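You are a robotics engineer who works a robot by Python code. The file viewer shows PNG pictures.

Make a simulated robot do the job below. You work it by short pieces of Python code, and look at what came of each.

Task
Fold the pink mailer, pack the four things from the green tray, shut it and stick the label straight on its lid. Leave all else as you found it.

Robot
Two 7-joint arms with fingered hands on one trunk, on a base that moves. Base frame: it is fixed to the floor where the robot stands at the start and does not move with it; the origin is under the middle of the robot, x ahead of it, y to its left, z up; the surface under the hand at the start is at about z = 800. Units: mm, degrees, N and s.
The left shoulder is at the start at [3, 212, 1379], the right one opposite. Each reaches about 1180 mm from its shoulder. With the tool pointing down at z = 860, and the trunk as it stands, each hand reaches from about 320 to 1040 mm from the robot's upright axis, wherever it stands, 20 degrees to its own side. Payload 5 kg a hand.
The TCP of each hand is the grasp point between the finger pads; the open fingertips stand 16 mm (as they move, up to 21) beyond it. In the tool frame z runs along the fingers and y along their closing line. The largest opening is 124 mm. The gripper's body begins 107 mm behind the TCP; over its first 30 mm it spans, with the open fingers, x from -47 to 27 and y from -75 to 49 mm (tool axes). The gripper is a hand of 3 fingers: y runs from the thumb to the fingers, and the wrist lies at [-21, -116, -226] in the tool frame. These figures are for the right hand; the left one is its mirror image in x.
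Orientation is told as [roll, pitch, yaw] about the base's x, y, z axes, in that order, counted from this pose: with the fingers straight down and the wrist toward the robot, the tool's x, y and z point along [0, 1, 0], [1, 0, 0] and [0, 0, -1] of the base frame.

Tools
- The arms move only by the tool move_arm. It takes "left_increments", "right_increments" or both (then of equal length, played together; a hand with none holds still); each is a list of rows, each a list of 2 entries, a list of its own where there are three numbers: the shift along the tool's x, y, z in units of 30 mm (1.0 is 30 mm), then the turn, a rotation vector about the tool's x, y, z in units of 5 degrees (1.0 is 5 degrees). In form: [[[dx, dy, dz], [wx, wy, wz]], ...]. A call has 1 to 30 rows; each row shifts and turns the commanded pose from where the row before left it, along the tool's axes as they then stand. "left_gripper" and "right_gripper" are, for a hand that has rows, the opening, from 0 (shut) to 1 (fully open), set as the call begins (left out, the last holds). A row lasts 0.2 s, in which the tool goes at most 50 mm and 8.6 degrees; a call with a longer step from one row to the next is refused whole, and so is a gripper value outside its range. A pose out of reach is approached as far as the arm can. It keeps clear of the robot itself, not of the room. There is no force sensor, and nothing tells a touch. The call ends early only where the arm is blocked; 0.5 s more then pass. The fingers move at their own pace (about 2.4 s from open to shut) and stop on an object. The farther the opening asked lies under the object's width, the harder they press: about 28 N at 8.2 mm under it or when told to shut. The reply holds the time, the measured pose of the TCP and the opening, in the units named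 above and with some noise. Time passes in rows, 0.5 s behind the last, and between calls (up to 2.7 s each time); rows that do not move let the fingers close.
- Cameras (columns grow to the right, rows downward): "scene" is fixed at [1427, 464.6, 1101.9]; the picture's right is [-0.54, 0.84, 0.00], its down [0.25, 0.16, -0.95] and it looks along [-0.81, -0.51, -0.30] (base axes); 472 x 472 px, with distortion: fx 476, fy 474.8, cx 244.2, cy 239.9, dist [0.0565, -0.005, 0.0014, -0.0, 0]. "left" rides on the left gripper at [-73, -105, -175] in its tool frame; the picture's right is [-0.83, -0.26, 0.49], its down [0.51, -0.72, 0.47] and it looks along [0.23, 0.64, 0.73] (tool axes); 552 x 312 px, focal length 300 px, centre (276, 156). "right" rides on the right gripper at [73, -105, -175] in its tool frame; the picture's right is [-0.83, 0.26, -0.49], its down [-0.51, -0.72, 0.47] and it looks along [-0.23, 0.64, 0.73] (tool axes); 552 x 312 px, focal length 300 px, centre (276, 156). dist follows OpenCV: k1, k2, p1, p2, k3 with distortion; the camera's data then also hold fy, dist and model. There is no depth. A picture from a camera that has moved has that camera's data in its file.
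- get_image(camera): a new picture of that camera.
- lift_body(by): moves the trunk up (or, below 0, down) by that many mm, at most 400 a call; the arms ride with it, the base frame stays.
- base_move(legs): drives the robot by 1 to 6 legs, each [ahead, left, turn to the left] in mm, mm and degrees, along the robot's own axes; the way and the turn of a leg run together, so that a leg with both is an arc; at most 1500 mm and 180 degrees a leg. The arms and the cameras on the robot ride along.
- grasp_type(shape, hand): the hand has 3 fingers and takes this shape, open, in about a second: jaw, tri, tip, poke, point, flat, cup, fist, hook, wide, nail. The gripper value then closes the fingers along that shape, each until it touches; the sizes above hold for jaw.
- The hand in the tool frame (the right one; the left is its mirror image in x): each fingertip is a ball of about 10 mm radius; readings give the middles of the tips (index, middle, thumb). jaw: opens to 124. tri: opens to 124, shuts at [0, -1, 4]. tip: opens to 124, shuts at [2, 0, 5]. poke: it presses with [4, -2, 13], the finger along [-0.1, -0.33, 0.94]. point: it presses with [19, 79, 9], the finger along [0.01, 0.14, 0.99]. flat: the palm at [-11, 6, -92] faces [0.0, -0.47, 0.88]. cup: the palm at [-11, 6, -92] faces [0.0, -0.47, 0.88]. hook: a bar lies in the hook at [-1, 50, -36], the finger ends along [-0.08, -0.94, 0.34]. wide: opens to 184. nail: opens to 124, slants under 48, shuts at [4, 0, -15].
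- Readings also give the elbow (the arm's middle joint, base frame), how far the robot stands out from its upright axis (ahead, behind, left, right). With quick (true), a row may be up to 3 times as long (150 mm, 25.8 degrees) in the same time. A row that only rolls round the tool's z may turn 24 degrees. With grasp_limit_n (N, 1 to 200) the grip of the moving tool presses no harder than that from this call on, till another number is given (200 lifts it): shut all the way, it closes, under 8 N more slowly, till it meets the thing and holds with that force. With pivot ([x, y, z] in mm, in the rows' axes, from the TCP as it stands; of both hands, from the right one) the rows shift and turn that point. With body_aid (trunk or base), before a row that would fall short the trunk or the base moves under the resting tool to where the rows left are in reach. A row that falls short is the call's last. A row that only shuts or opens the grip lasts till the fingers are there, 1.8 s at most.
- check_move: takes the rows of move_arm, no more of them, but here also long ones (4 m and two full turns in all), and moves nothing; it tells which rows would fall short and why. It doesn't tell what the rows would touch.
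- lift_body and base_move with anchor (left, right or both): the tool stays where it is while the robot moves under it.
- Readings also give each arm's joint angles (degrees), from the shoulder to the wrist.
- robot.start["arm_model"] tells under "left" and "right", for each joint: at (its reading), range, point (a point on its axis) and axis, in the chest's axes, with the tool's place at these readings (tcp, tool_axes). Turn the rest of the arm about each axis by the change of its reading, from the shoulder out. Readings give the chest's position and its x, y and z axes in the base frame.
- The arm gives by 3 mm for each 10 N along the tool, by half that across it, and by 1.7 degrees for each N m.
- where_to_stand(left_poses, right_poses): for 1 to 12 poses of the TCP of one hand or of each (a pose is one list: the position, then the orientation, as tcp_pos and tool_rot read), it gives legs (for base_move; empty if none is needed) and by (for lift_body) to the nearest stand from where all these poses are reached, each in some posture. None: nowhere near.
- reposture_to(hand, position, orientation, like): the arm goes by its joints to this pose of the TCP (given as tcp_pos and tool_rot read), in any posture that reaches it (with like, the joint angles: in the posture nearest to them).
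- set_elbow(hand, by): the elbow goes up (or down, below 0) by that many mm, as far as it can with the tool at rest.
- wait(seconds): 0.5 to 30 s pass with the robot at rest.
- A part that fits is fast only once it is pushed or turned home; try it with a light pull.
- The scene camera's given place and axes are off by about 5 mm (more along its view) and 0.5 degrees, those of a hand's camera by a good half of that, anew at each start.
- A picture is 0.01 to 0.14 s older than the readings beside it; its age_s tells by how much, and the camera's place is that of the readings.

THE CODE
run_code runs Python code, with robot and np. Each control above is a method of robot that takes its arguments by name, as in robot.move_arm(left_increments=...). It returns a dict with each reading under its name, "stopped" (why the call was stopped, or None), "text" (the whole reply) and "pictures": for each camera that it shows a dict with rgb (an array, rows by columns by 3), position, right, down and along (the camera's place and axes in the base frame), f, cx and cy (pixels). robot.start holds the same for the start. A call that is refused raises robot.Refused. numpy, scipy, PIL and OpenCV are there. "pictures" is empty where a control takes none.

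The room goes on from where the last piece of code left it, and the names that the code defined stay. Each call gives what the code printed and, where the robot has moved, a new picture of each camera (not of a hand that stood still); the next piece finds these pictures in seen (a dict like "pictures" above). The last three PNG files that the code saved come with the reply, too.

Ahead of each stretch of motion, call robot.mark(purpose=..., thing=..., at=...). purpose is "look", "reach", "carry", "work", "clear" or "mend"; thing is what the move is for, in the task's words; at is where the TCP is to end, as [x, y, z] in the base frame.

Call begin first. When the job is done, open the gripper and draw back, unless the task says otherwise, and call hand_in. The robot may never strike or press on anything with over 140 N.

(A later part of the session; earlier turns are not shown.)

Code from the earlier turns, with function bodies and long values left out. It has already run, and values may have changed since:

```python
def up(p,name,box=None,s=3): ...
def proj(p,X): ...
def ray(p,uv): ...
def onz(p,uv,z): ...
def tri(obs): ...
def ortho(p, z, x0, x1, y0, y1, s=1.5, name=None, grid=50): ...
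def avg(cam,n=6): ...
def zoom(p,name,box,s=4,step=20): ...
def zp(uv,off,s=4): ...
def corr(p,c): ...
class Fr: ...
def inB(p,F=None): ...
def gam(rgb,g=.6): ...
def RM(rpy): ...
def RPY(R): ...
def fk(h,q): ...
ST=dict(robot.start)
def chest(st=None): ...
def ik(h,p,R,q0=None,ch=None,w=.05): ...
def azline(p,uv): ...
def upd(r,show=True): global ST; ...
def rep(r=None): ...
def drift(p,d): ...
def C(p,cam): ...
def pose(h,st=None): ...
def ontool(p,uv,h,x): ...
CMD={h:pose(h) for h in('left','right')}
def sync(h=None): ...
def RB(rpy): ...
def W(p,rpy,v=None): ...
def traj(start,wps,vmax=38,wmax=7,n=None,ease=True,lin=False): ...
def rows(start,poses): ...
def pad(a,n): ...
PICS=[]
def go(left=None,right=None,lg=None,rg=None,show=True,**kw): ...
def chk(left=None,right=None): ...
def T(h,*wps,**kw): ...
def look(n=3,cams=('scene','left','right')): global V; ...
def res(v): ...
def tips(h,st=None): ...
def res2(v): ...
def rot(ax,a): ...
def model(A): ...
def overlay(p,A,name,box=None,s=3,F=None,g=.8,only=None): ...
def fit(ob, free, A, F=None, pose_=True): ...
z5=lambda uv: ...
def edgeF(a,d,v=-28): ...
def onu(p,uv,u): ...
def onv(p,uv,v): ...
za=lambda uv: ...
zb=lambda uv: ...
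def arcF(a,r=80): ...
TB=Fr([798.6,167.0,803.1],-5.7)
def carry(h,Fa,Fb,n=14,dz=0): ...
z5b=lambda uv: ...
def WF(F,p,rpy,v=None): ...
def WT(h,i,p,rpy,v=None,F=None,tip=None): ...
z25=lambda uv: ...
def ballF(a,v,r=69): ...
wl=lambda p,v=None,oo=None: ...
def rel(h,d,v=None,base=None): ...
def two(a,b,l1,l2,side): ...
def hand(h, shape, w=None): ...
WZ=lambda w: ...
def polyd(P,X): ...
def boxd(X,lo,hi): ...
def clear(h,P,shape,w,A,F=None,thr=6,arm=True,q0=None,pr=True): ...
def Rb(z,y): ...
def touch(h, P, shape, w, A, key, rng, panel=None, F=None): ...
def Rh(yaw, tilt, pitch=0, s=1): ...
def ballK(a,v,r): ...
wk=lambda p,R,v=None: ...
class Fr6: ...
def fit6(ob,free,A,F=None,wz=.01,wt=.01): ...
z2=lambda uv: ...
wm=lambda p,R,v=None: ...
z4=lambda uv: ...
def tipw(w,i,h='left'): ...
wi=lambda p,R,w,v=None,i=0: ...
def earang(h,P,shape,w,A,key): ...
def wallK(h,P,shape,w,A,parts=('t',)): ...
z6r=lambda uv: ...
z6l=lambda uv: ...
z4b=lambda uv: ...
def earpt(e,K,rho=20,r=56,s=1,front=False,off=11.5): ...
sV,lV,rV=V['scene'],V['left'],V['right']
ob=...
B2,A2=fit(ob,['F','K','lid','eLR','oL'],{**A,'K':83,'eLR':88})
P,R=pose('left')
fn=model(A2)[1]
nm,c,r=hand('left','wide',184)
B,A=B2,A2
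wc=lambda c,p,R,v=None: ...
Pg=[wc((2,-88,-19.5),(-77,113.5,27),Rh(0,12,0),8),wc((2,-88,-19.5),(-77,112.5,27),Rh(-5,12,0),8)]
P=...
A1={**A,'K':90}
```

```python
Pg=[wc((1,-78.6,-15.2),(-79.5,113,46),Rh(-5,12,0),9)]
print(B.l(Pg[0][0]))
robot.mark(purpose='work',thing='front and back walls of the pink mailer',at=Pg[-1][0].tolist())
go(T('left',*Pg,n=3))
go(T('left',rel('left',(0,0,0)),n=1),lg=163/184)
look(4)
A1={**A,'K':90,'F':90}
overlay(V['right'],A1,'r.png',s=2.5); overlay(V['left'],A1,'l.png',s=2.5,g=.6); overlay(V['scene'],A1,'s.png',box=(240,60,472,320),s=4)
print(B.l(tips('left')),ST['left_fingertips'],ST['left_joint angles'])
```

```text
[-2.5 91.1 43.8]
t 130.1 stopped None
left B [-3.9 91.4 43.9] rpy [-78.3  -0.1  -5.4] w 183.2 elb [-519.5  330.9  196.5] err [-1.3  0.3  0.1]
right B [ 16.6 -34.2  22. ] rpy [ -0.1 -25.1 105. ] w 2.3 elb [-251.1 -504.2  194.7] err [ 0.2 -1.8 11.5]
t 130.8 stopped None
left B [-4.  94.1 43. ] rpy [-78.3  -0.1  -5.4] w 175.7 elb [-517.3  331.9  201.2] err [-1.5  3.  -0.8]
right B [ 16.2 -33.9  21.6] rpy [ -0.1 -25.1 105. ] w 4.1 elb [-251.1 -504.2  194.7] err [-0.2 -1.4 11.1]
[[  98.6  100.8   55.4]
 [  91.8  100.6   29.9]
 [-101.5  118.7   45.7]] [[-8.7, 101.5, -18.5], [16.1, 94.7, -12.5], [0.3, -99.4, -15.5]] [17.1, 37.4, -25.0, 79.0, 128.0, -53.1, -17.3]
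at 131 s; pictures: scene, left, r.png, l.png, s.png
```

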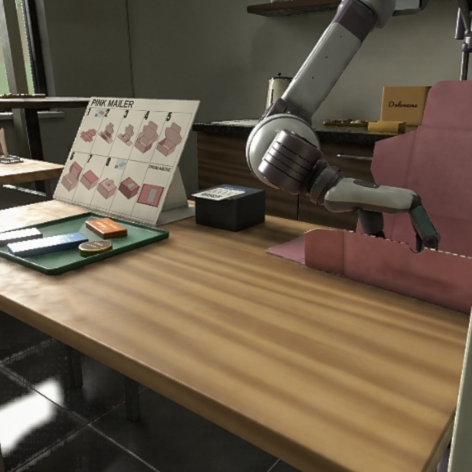

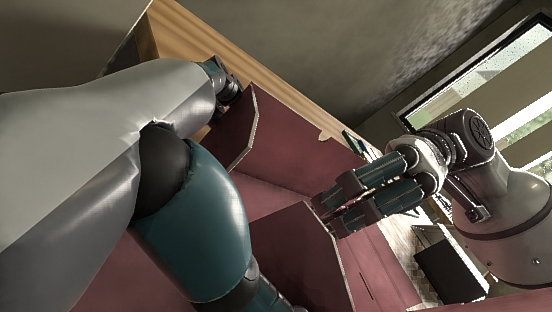

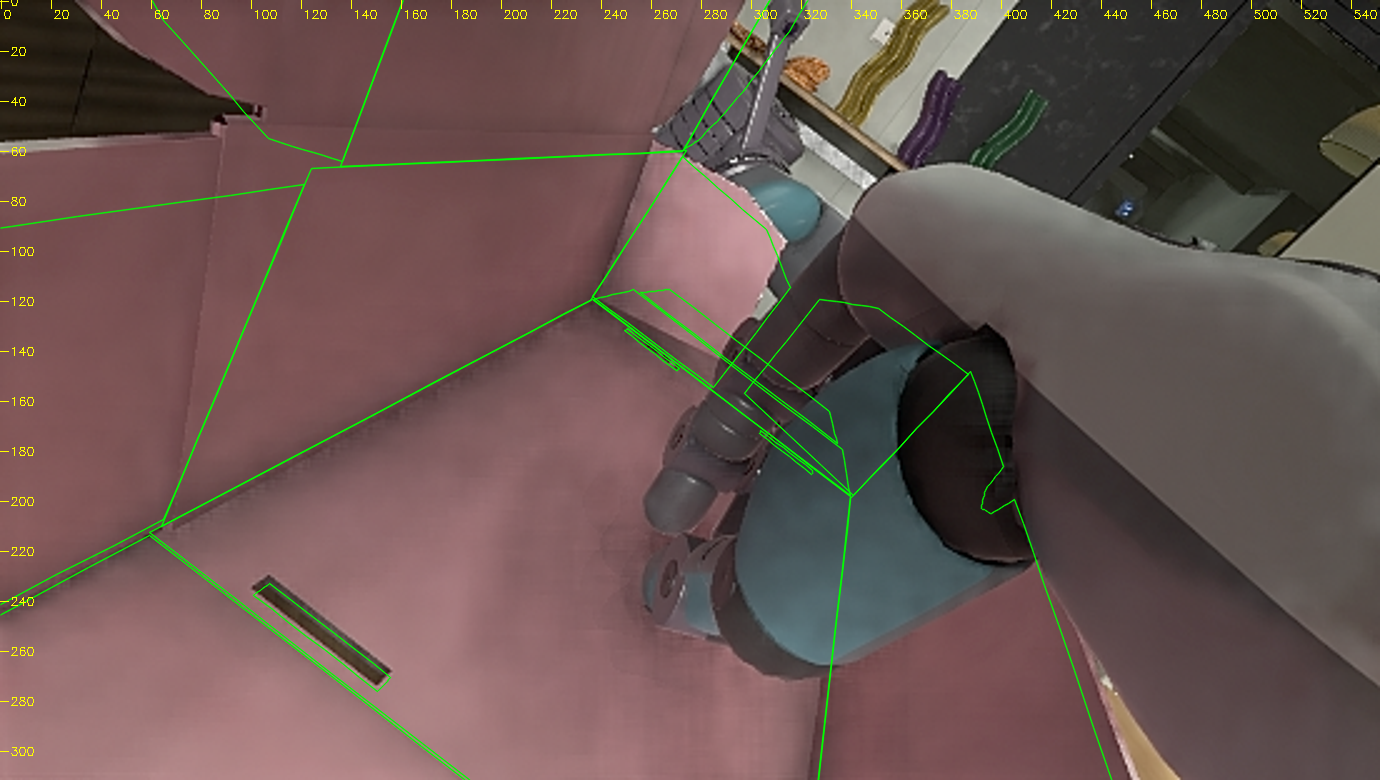

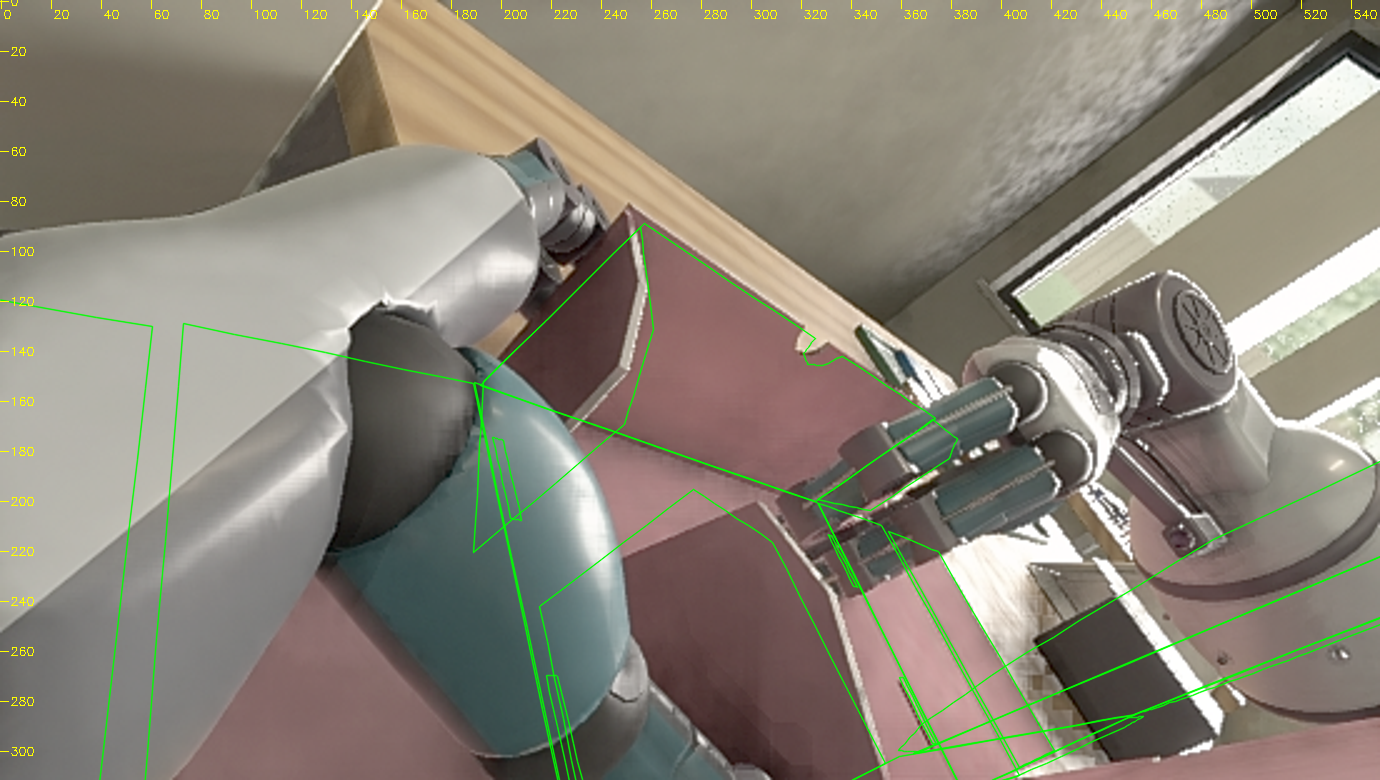

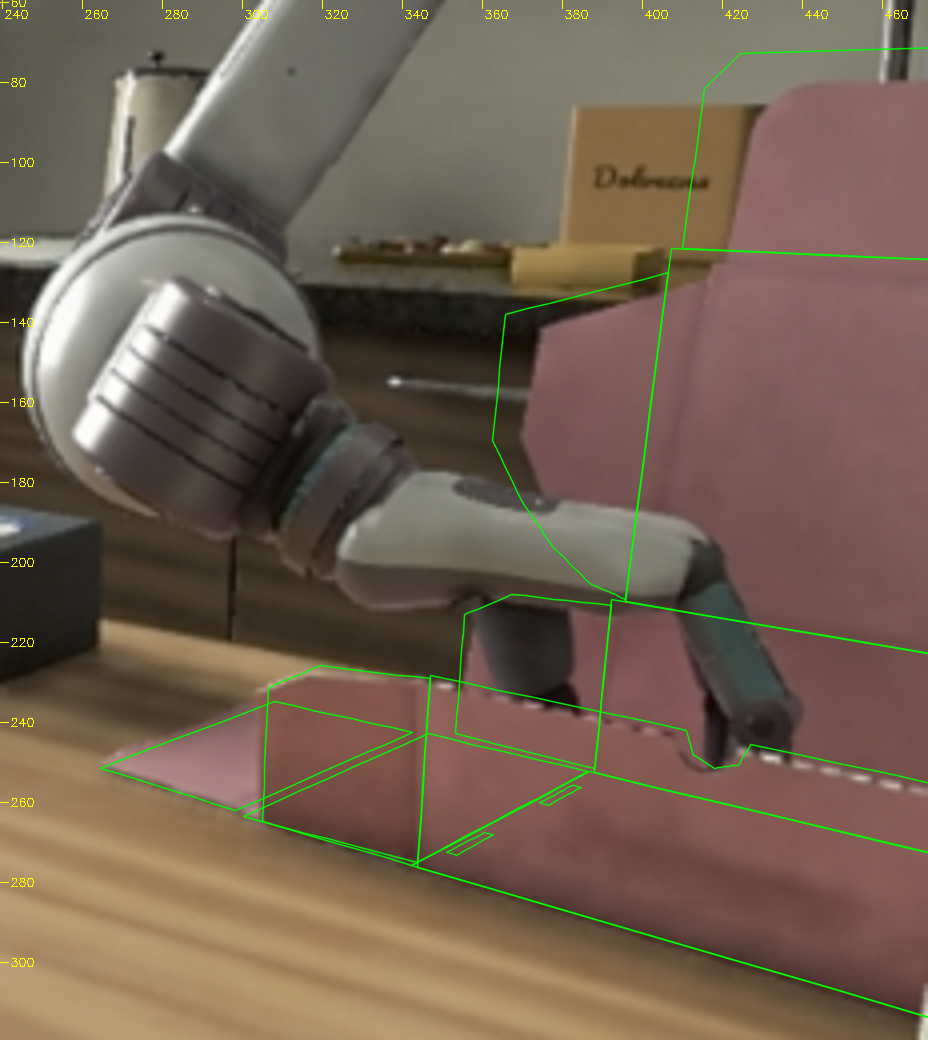

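```python
r=robot.get_image(camera='left'); print(r['text']); print(r.keys())
print(PICS[-1].keys())
```

```text
taken
dict_keys(['stopped', 'text', 'taken', 'pictures'])
dict_keys([])
at 131 s; pictures: none, as the robot has not moved
```

```python
go(T('left',rel('left',(1.5,4,0)),n=4),lg=158/184)
look(4)
A1={**A,'K':90,'F':90}
overlay(V['right'],A1,'r.png',s=2.5); overlay(V['left'],A1,'l.png',s=2.5,g=.6); overlay(V['scene'],A1,'s.png',box=(240,60,472,320),s=4)
print(B.l(tips('left')),ST['left_fingertips'],ST['left_joint angles'])
```

```text
t 132.3 stopped None
left B [-3.7 95.7 43.4] rpy [-78.3  -0.1  -5.5] w 172.9 elb [-519.   333.5  200. ] err [-2.7  0.6 -0.4]
right B [ 16.2 -34.   21.6] rpy [ -0.1 -25.1 105. ] w 4.1 elb [-251.1 -504.2  194.7] err [-0.2 -1.5 11.1]
[[ 93.1  99.2  55.1]
 [ 89.6  99.7  30. ]
 [-97.2 119.4  46.7]] [[-8.7, 96.1, -14.9], [15.9, 92.5, -10.0], [-0.4, -95.3, -15.0]] [17.1, 37.4, -24.8, 78.8, 128.1, -53.3, -17.3]
at 132 s; pictures: scene, r.png, l.png, s.png
```

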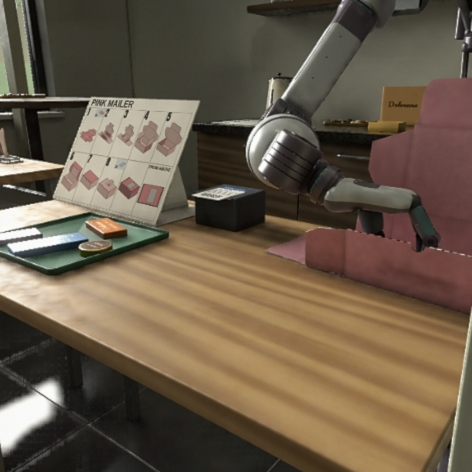

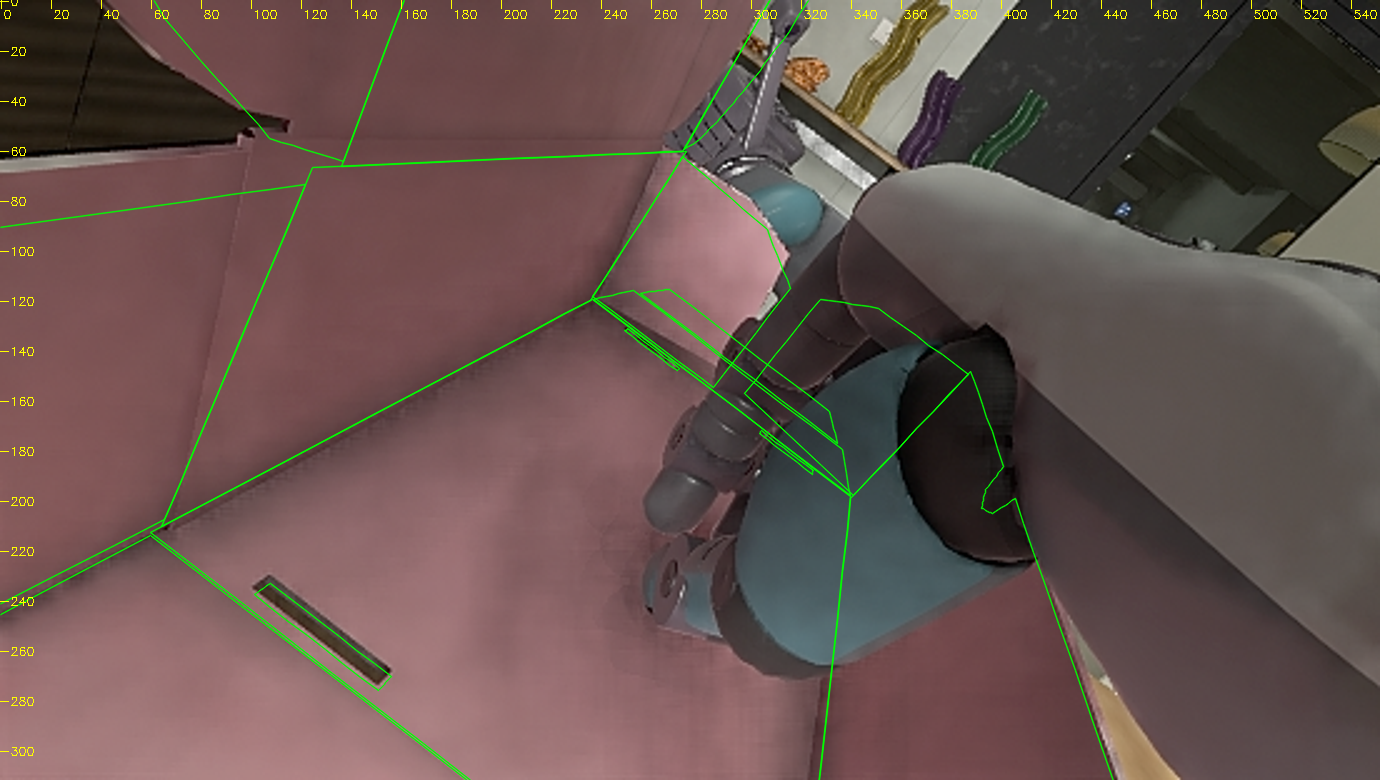

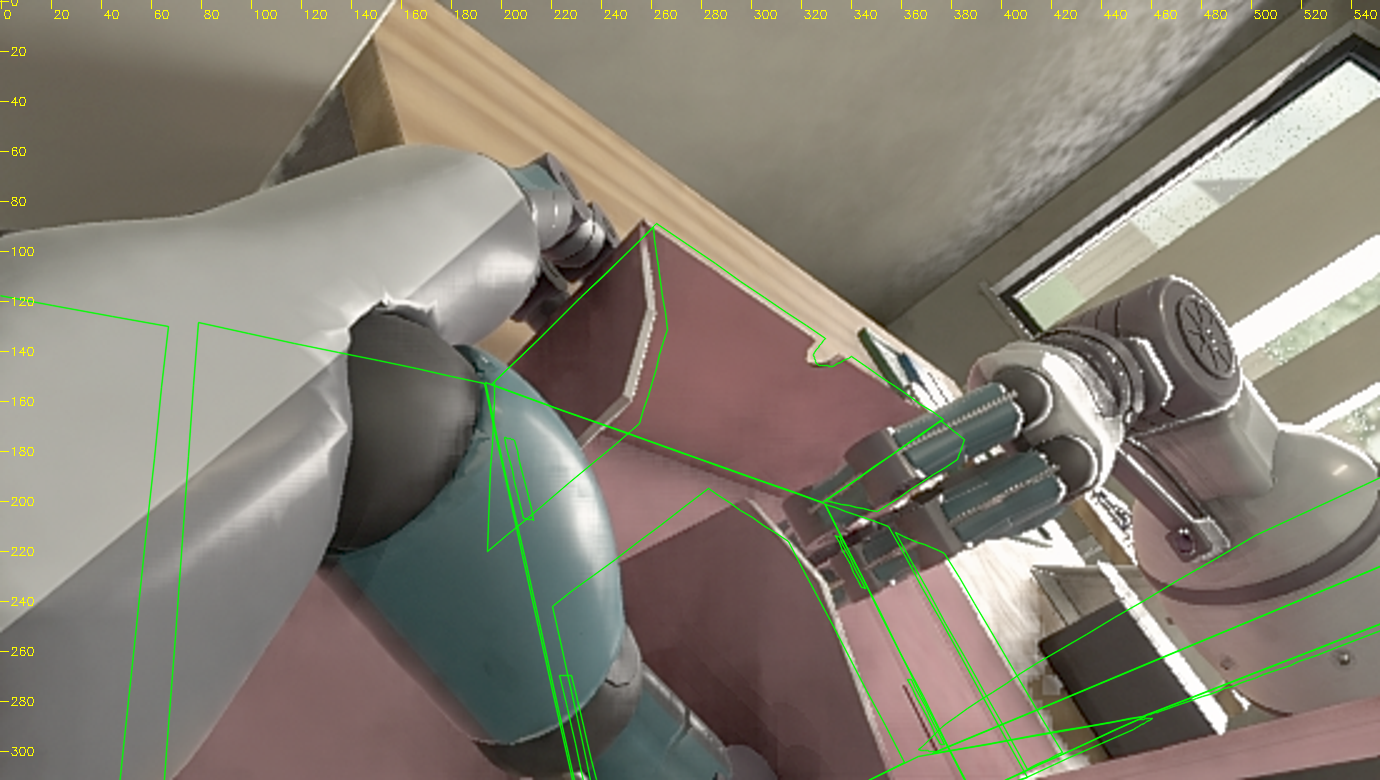

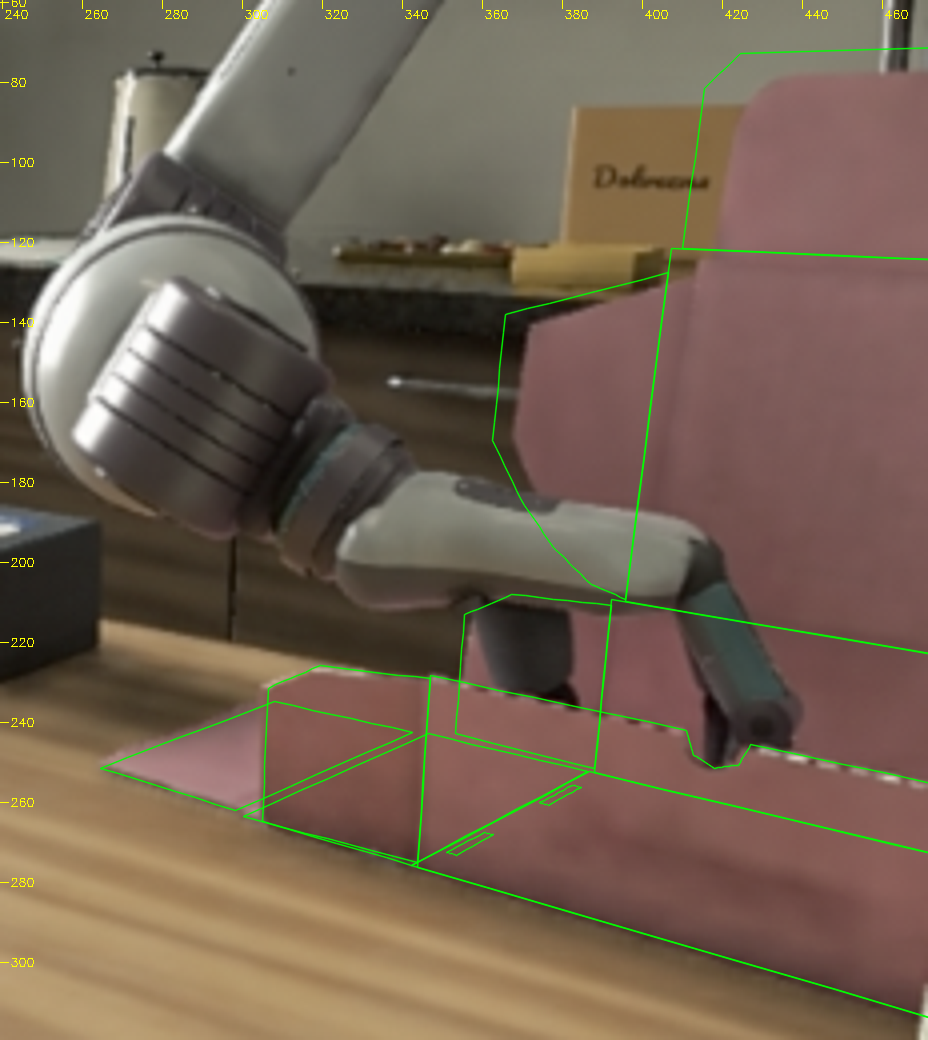

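```python
def turn(h,ax,deg,about,d=(0,0,0),v=None,F=None):
    F=F or B; p,R=CMD[h]; Q=F.R@rot(ax,deg)@F.R.T; c=F.w(about); return (c+Q@(p-c)+F.R@np.array(d,float),Q@R,v)
Pg=turn('left',(0,0,1),3.0,(85,99,43),(0,-2,0))
go(T('left',Pg,n=3),lg=150/184)
look(4)
A1={**A,'K':90,'F':90}
overlay(V['right'],A1,'r.png',s=2.5); overlay(V['left'],A1,'l.png',s=2.5,g=.6); overlay(V['scene'],A1,'s.png',box=(240,60,472,320),s=4)
print(B.l(tips('left')),ST['left_fingertips'],ST['left_joint angles'])
```

```text
t 133.4 stopped None
left B [-3.4 93.8 43.1] rpy [-78.1   0.   -3.5] w 172.1 elb [-527.4  334.5  196.7] err [-2.7  5.2 -0.7]
right B [ 15.7 -34.   19.8] rpy [ -0.1 -25.  104.9] w 6.7 elb [-251.1 -504.2  194.7] err [-0.7 -1.5  9.3]
[[ 91.6  99.4  54.8]
 [ 89.7 101.2  29.6]
 [-99.9 114.3  46.1]] [[-9.1, 94.5, -13.6], [15.9, 92.5, -10.0], [0.1, -97.5, -14.8]] [15.9, 37.6, -24.3, 80.4, 127.5, -50.8, -16.7]
at 133 s; pictures: scene, r.png, l.png, s.png
```

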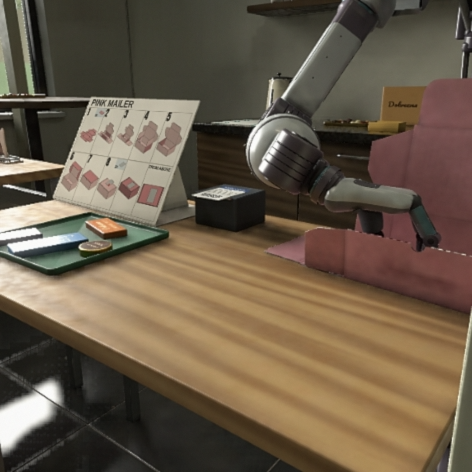

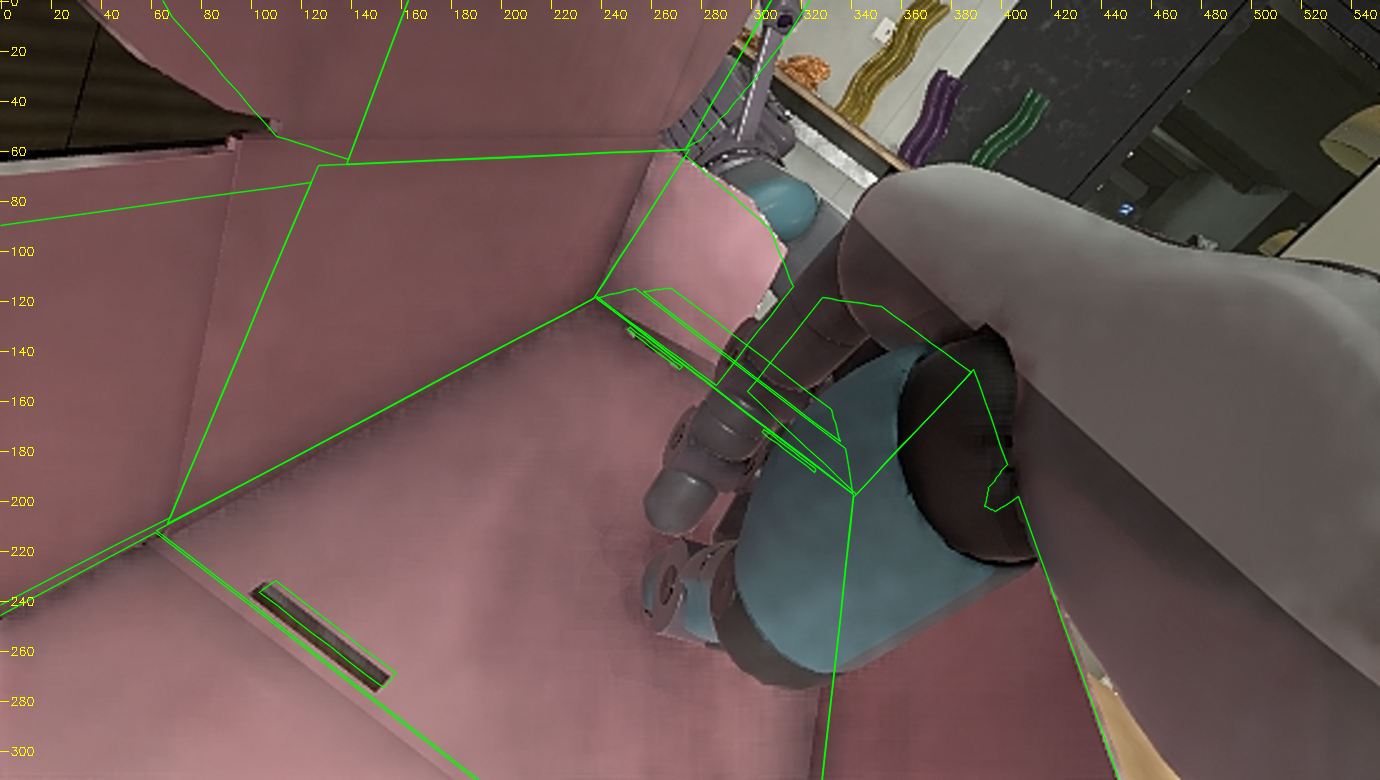

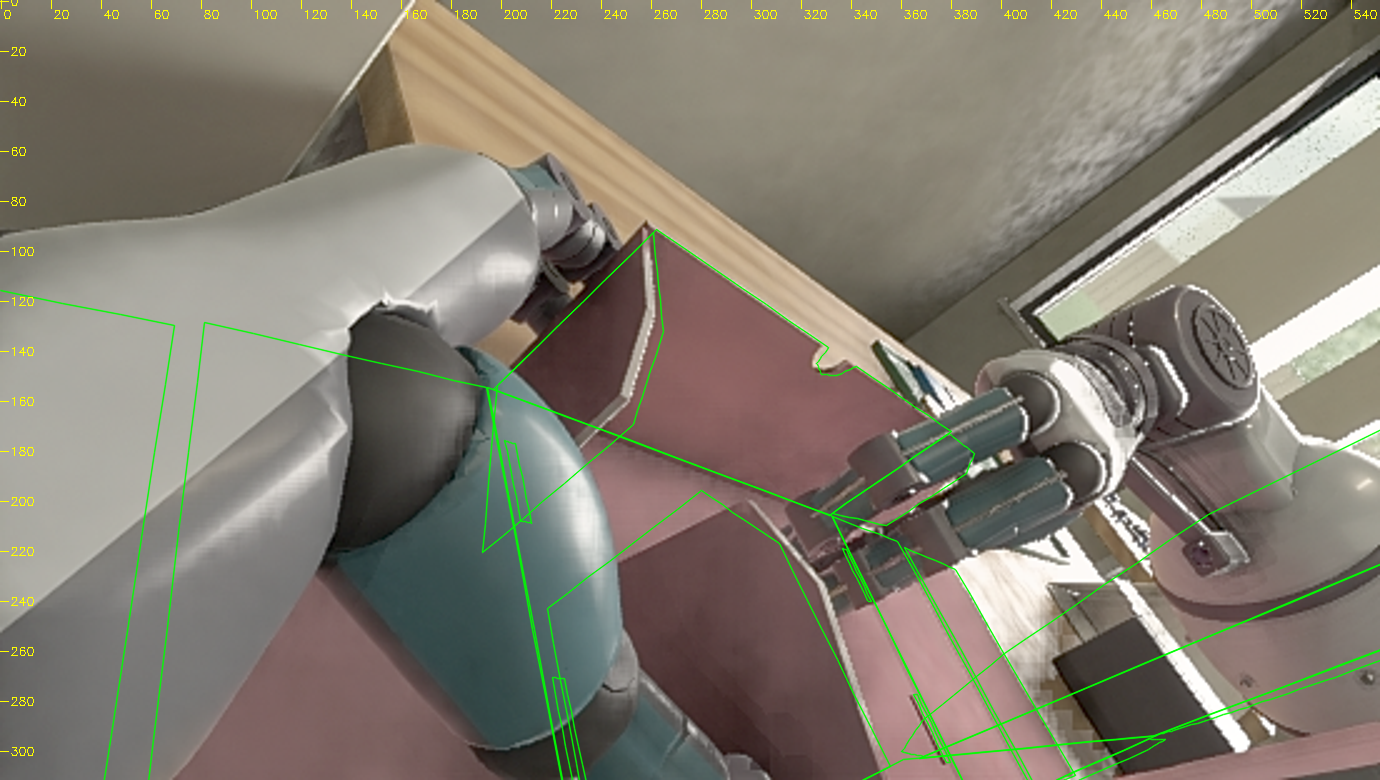

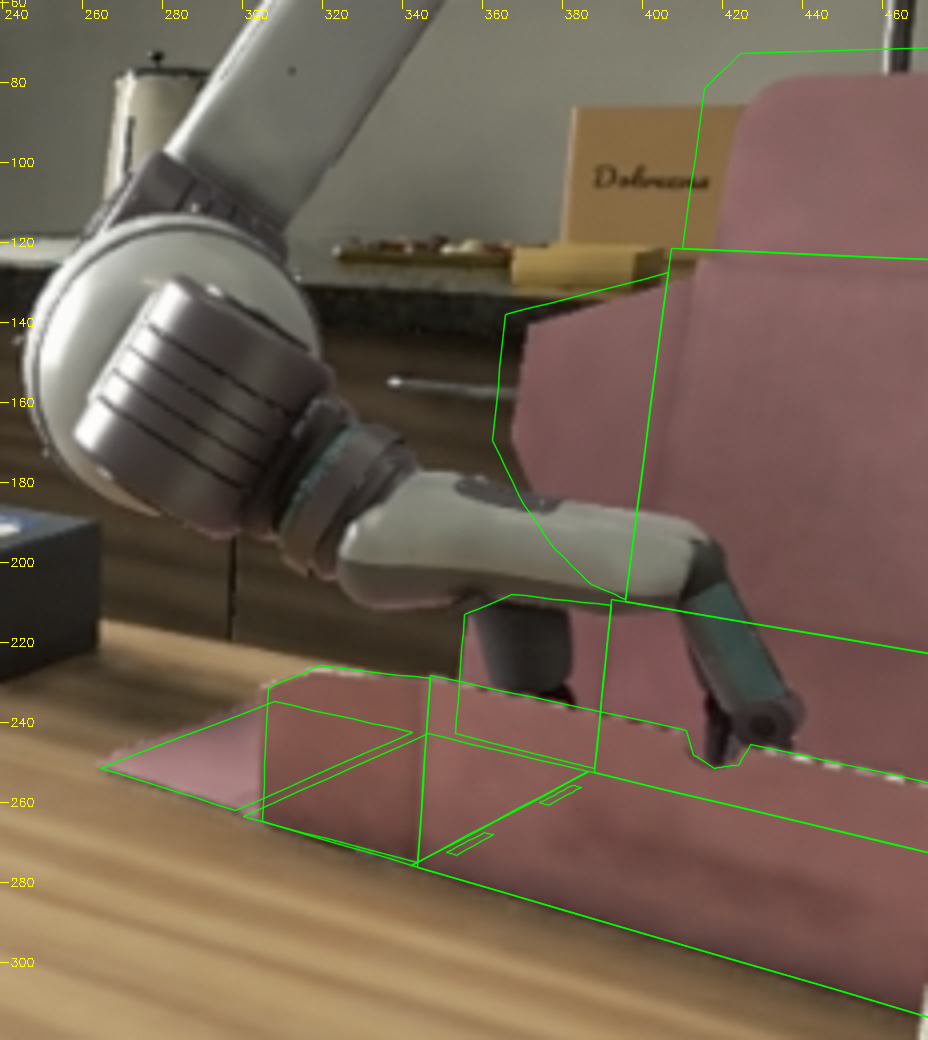

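```python
sV,lV,rV=V['scene'],V['left'],V['right']
B=Fr(B.w([0,-1.5,0]),B.yaw); A.update(F=88,K=83,lid=-2,eRF=-5,eRR=0,eLF=73)
def tipw(w,i,h='left'):
    s=-1 if h=='left' else 1; z=WZ(w)
    return np.array([[8.5*s,w/2+9.3,z],[-15.5*s,w/2+9.6,z],[0,-w/2-11.5,z-2]][i])
wr=lambda p,R,w,v=None,i=0:WT('right',i,p,R,v,tip=tipw(w,i,'right'))
RR=lambda y,t,p=0:Rh(y,t,p,-1)
print(RPY(RR(-8,30)),ST['right_joint angles'])
Pr=[W((14,-50,60),(0,-27,100),24),W((22,-130,112),(22,-24,75),40),W((20,-205,98),(48,-12,38),40),wr((104,-205,62),RR(-8,30),184,30)]
tr=T('right',*Pr); print(len(tr)); q=None
for k,P in enumerate(tr):
    print(k,B.l(P[0]).round(),end=' '); q=clear('right',P,'jaw',5 if k<3 else min(124,10*k),A,thr=14,q0=q)
clear('right',tr[-1],'wide',184,A,thr=14,q0=q)
chk(None,tr)
```

```text
[60.  0.  8.] [35.1, 23.1, -40.9, 82.6, 93.5, -67.1, -75.1]
18
0 [ 15. -33.  22.] base:i3 12,m3 12,t3 1 | table:t3 5    q [34, 23, -41, 83, 93, -66, -74] e 0.0 elbTB [-427, -323, 192]
1 [ 14. -41.  45.]     q [33, 25, -39, 87, 93, -65, -71] e 0.0 elbTB [-434, -338, 193]
2 [ 14. -52.  63.]     q [33, 27, -38, 90, 94, -64, -68] e 0.0 elbTB [-441, -352, 196]
3 [ 16. -71.  82.]     q [32, 29, -37, 92, 95, -64, -60] e 0.0 elbTB [-444, -369, 201]
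4 [ 18. -95.  99.]     q [32, 31, -35, 94, 96, -64, -54] e 0.0 elbTB [-449, -388, 209]
5 [  21. -119.  110.]     q [31, 33, -33, 95, 97, -64, -47] e 0.0 elbTB [-455, -405, 216]
6 [  22. -137.  112.]     q [30, 35, -32, 95, 98, -62, -42] e 0.0 elbTB [-465, -418, 219]
7 [  23. -154.  111.]     q [28, 37, -31, 96, 99, -61, -38] e 0.0 elbTB [-479, -431, 219]
8 [  24. -170.  109.] card:forearm 23    q [26, 38, -29, 96, 100, -59, -33] e 0.0 elbTB [-493, -443, 221]
9 [  24. -185.  107.] card:forearm 17    q [24, 39, -28, 97, 101, -56, -29] e 0.0 elbTB [-507, -454, 222]
10 [  23. -197.  104.] card:forearm 11    q [22, 41, -27, 97, 101, -54, -24] e 0.0 elbTB [-520, -464, 224]
11 [  21. -204.  100.] card:forearm 9    q [20, 42, -26, 98, 101, -51, -18] e 0.0 elbTB [-533, -471, 225]
12 [  19. -205.   96.] eRF:m3 8 | card:forearm 13    q [17, 42, -26, 100, 100, -47, -12] e 0.0 elbTB [-547, -477, 224]
13 [  15. -206.   88.] eRF:m3 2 | card:forearm 17    q [15, 43, -25, 101, 98, -42, -6] e 0.0 elbTB [-564, -481, 222]
14 [  12. -206.   78.] eRF:i3 9,m2 12,m3 -4 | card:forearm 25    q [12, 43, -25, 103, 95, -37, 1] e 0.0 elbTB [-582, -484, 219]
15 [   8. -206.   66.] eRF:i2 11,i3 3,m2 6,m3 -3    q [9, 43, -25, 104, 90, -32, 8] e 0.0 elbTB [-599, -485, 216]
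16 [   4. -206.   52.] eRF:i2 3,i3 3,m2 14,m3 4    q [6, 42, -24, 105, 84, -28, 17] e 0.0 elbTB [-617, -482, 210]
17 [   2. -206.   45.] eRF:i2 6,i3 4,m3 7 | printer:wrist 9    q [5, 41, -24, 105, 80, -27, 22] e 0.0 elbTB [-627, -478, 206]
printer:wrist 9    q [5, 41, -24, 105, 80, -27, 22] e 0.0 elbTB [-627, -478, 206]
every row is in reach
right fingertips at the last pose, as now bent (base frame): [[656.0, 147.0, 852.0], [656.0, 134.0, 830.0], [633.0, 141.0, 845.0]]
at 133 s; pictures: scene
```

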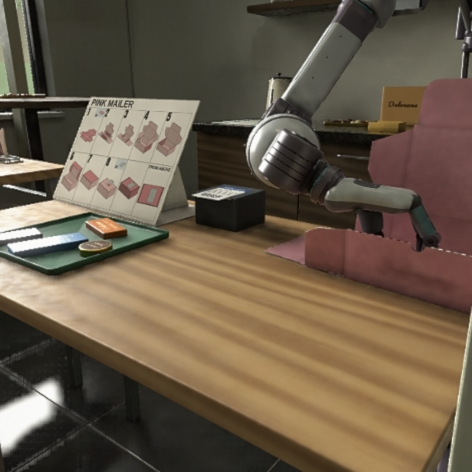

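```python
Pr=[W((14,-48,58),(0,-26,101),24),W((24,-105,112),(20,-24,76),40),W((22,-150,126),(44,-12,42),40),W((6,-178,122),RR(-9,30),40)]
tr=T('right',*Pr); print(len(tr)); q=None
for k,P in enumerate(tr):
    print(k,B.l(P[0]).round(),end=' '); q=clear('right',P,'jaw',min(124,max(5,10*k)),A,thr=14,q0=q)
clear('right',tr[-1],'wide',184,A,thr=14,q0=q)
Pd=wr((103,-170,52),RR(-9,30),184,20); print(B.l(Pd[0]),B.l(Pd[0]+Pd[1]@tipw(184,2,'right')))
for P in traj(tr[-1],[Pd]): q=clear('right',P,'wide',184,A,thr=14,q0=q)
chk(None,tr)
```

```text
18
0 [ 15. -34.  22.] base:i3 12,m3 12,t3 1 | table:t3 5    q [35, 23, -41, 83, 93, -66, -74] e 0.0 elbTB [-427, -324, 193]
1 [ 14. -41.  44.]     q [34, 25, -40, 87, 93, -65, -71] e 0.0 elbTB [-432, -338, 195]
2 [ 15. -51.  63.]     q [33, 27, -39, 90, 93, -65, -67] e 0.0 elbTB [-436, -351, 198]
3 [ 17. -66.  81.]     q [33, 28, -37, 92, 94, -64, -60] e 0.0 elbTB [-439, -365, 203]
4 [ 20. -84.  98.]     q [33, 30, -36, 94, 94, -63, -53] e 0.0 elbTB [-444, -381, 208]
5 [  23. -100.  109.]     q [32, 32, -35, 95, 95, -62, -46] e 0.0 elbTB [-449, -394, 213]
6 [  25. -111.  115.]     q [31, 33, -33, 96, 95, -61, -40] e 0.0 elbTB [-456, -404, 215]
7 [  25. -121.  118.]     q [30, 35, -32, 97, 95, -59, -34] e 0.0 elbTB [-465, -414, 215]
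8 [  25. -129.  122.]     q [28, 36, -32, 98, 95, -57, -27] e 0.0 elbTB [-475, -424, 216]
9 [  24. -137.  124.]     q [27, 37, -31, 99, 94, -55, -21] e 0.0 elbTB [-485, -433, 217]
10 [  23. -144.  126.]     q [26, 38, -30, 101, 93, -53, -14] e 0.0 elbTB [-495, -442, 219]
11 [  22. -150.  126.]     q [24, 39, -29, 102, 91, -51, -7] e 0.0 elbTB [-505, -450, 220]
12 [  20. -156.  126.]     q [21, 40, -28, 104, 89, -47, -1] e 0.0 elbTB [-523, -458, 218]
13 [  18. -162.  126.]     q [18, 41, -27, 106, 87, -44, 6] e 0.0 elbTB [-542, -465, 216]
14 [  15. -167.  125.]     q [15, 41, -25, 108, 83, -40, 13] e 0.0 elbTB [-561, -470, 214]
15 [  12. -172.  124.]     q [12, 41, -23, 110, 78, -38, 22] e 0.0 elbTB [-581, -472, 209]
16 [   8. -176.  123.]     q [8, 40, -21, 112, 72, -36, 31] e 0.0 elbTB [-604, -467, 201]
17 [   6. -178.  122.]     q [6, 39, -19, 113, 69, -36, 35] e 0.0 elbTB [-616, -463, 195]
    q [6, 39, -19, 113, 69, -36, 35] e 0.0 elbTB [-616, -463, 195]
[   0.9 -172.9   34.6] [ -98.3 -207.9   45.6]
    q [6, 38, -20, 112, 69, -35, 34] e 0.0 elbTB [-617, -461, 194]
    q [6, 38, -21, 111, 70, -34, 32] e 0.0 elbTB [-620, -457, 191]
eRF:m3 13    q [6, 37, -21, 109, 72, -33, 29] e 0.0 elbTB [-622, -454, 188]
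eRF:i3 9,m3 10 | eRR:t3 13    q [6, 37, -22, 107, 73, -32, 26] e 0.0 elbTB [-624, -450, 184]
eRF:i2 8,i3 8,m2 13,m3 9 | eRR:t3 11 | printer:wrist 13    q [5, 36, -23, 105, 75, -30, 23] e 0.0 elbTB [-626, -445, 181]
eRF:i2 5,i3 7,m2 13,m3 9 | eRR:t3 12 | printer:wrist 6 | label:wrist 11    q [5, 36, -23, 104, 76, -30, 22] e 0.0 elbTB [-626, -442, 179]
every row is in reach
right fingertips at the last pose, as now bent (base frame): [[665.0, 174.0, 929.0], [665.0, 162.0, 907.0], [642.0, 168.0, 922.0]]
at 133 s; pictures: scene
```

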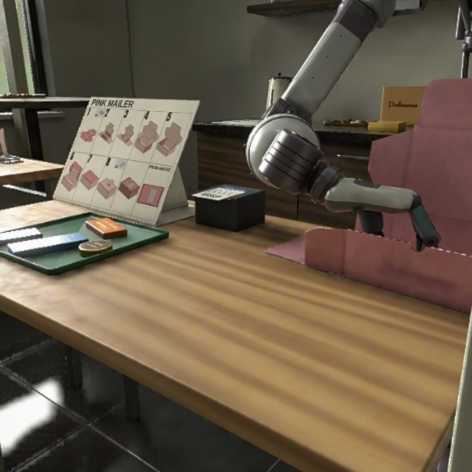

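```python
Pr[-1]=W((6,-178,124),RR(-9,33),40)
tr=T('right',*Pr)
robot.mark(purpose='reach',thing='right ears of the pink mailer',at=tr[-1][0].tolist())
go(None,tr[:3],show=False)
go(None,tr[3:],rg=1.0)
look(4)
A1={**A}
overlay(V['right'],A1,'r.png',s=2.5); overlay(V['left'],A1,'l.png',s=2.5,g=.6); overlay(V['scene'],A1,'s.png',box=(200,60,472,320),s=4)
print(B.l(tips('left')),ST['left_fingertips'],ST['right_joint angles'],TB.l(ST['right_elbow']))
```

```text
t 139.4 stopped None
left B [-0.7 91.5 41.6] rpy [-78.    0.   -2.1] w 148.4 elb [-530.4  332.6  194.3] err [ 0.   1.4 -2.2]
right B [   5.  -180.2  122.1] rpy [57.2  0.   8.9] w 115.8 elb [-428.9 -665.7  206.6] err [-1.  -2.2 -1.9]
[[ 83.2  90.5  50.1]
 [ 83.8  94.7  27.9]
 [-85.2  99.6  43.7]] [[-7.9, 83.9, -3.8], [14.7, 84.3, -3.3], [-1.0, -84.8, -5.3]] [7.3, 40.6, -20.9, 114.9, 63.8, -36.1, 40.1] [-607.9 -473.3  206.6]
at 146 s; pictures: scene, right, left, r.png, l.png, s.png
```

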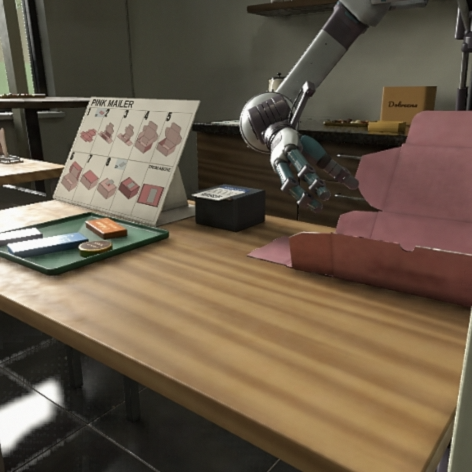

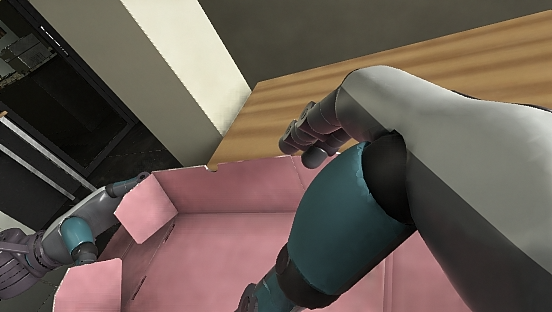

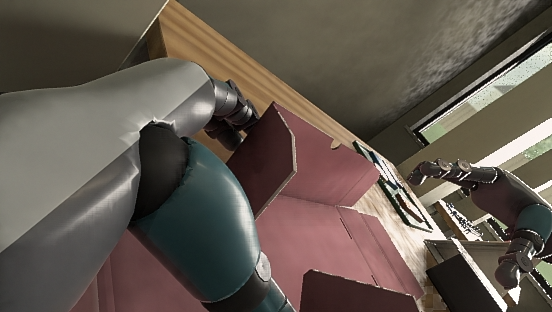

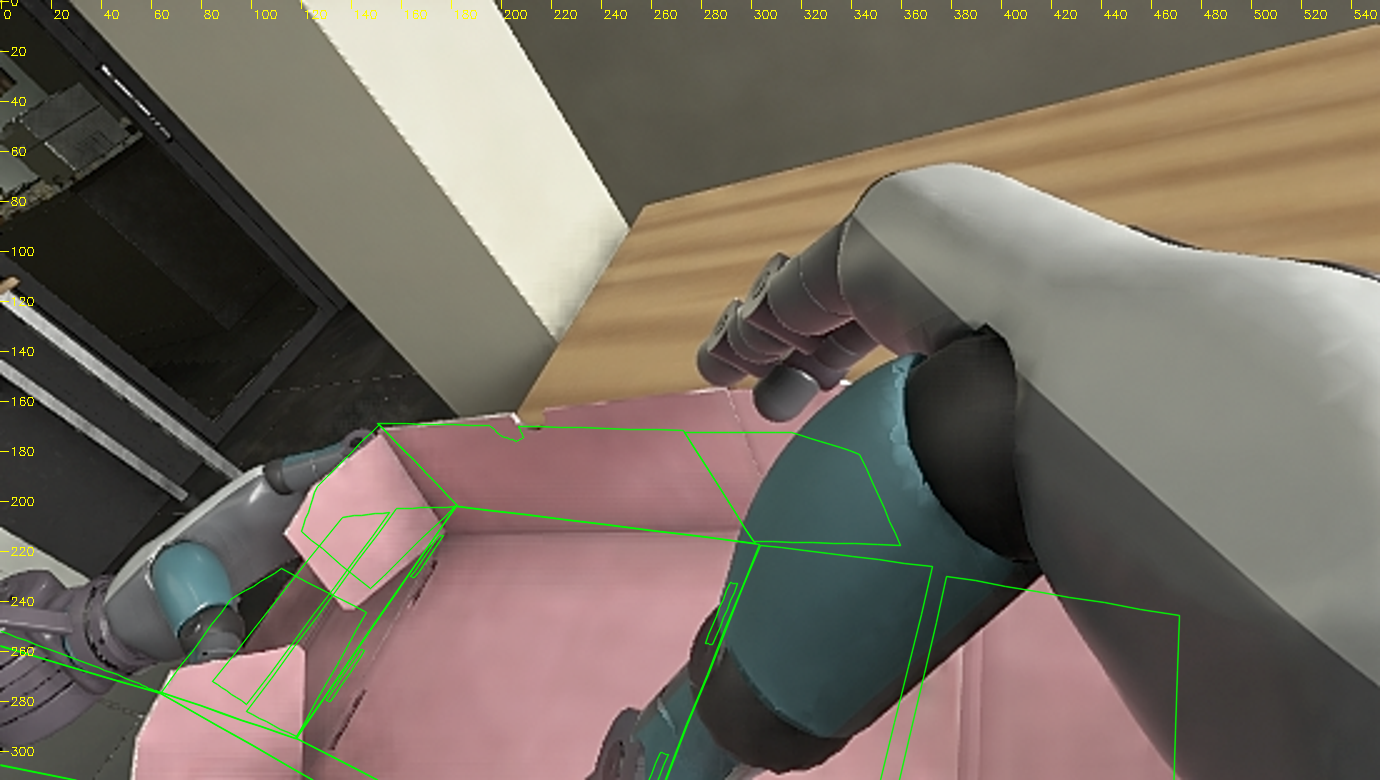

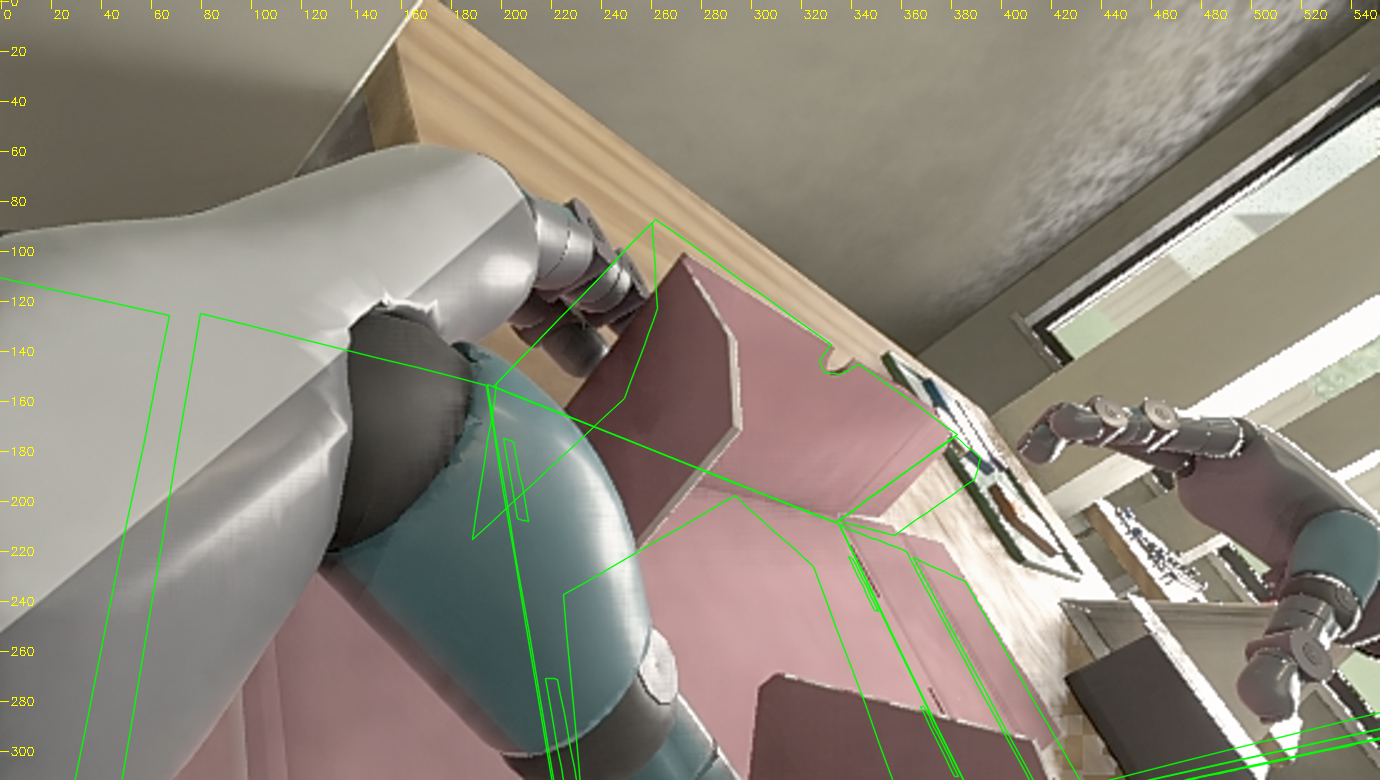

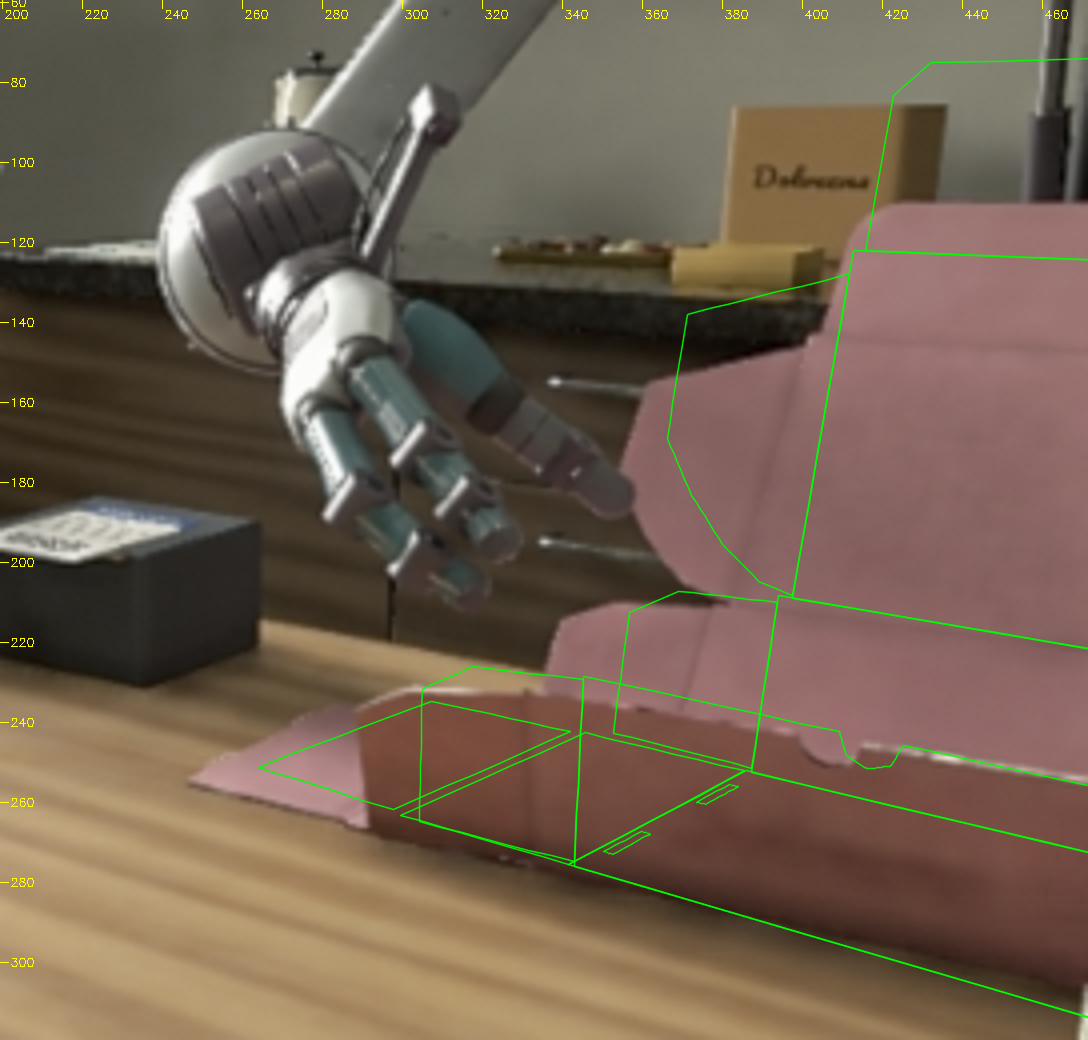

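```python
sV,lV,rV=V['scene'],V['left'],V['right']; z4c=lambda uv:zp(uv,(200,60),4)
ob=[(rV,'base',(55.5,111.8),z25((435,562))),(rV,'base',(-24.5,111.8),z25((364,692))),(rV,'base',(-55.5,111.8),z25((333,748))),(rV,'base',(78,115),z25((443,533))),(rV,'F',(159.5,114.5),z25((383,432))),(rV,'F',(159.5,-114.5),z25((728,390))),(rV,'F',(148,0),z25((530,428))),
(rV,'eLF',(141,186.5),z25((285,535))),(rV,'eLF',(81,186.5),z25((348,610))),(rV,'eLR',(-81,186.5),z25((304,646))),(rV,'eLR',(-141,186.5),z25((170,672))),
(lV,'F',(159.5,114.5),z25((686,256))),(lV,'F',(148,0),z25((836,375))),(lV,'base',(78,-116),z25((838,517))),(lV,'base',(55.5,-111.8),z25((860,553))),(lV,'eLF',(141,186.5),z25((738,430))),(lV,'eLF',(155,163),z25((733,340))),
(sV,'F',(148,0),z4c((838,764))),(sV,'F',(159.5,-114.5),z4c((525,692))),(sV,'iR',(70.5,-287.5),z4c((190,780))),(sV,'K',(-161,-112),z4c((722,603))),(sV,'lid',(-314,-108),z4c((815,338))),(sV,'eRF',(141,-186.5),z4c((357,710))),(sV,'eRR',(-141,-186.5),z4c((560,622)))]
B2,A2=fit(ob,['F','K','lid','eLF','eLR','eRF','eRR'],{**A,'K':55,'F':75},F=Fr(B.w([0,-25,0]),B.yaw+8))
print(TB.l(B2.c),B2.yaw-TB.yaw,B2.l(tips('left')))
overlay(lV,A2,'l.png',s=2.5,g=.6,F=B2); overlay(rV,A2,'r.png',s=2.5,F=B2); overlay(sV,A2,'s.png',box=(200,60,472,320),s=4,F=B2)
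```

```text
fit [667.6 321.6 803.1] -1.31 {'F': 76.6, 'K': 54.5, 'lid': -4.9, 'eLF': 73.3, 'eLR': 84.2, 'eRF': -7.0, 'eRR': 1.0} res [ 1.3  2.4  1.3  1.4  0.7  2.3  3.6  1.7  0.4  0.9 -1.   0.   3.7  2.2  2.8  1.8  2.   2.6 -1.5  2.   1.7  0.1 -1.7 -0.5 -3.4 -1.2  1.3 -1.3 -1.1 -2.  -1.8
  0.6 -0.3  0.  -2.3  1.9  0.8 -0.3  0.7 -0.1  1.1 -0.1  2.1 -0.6  0.4  0.3  1.7 -1.2]
[-145.7  140.8    0. ] 4.387373514821724 [[104.1 100.9  50.1]
 [105.3 105.   27.9]
 [-61.5 133.3  43.7]]
at 146 s; pictures: l.png, r.png, s.png
```

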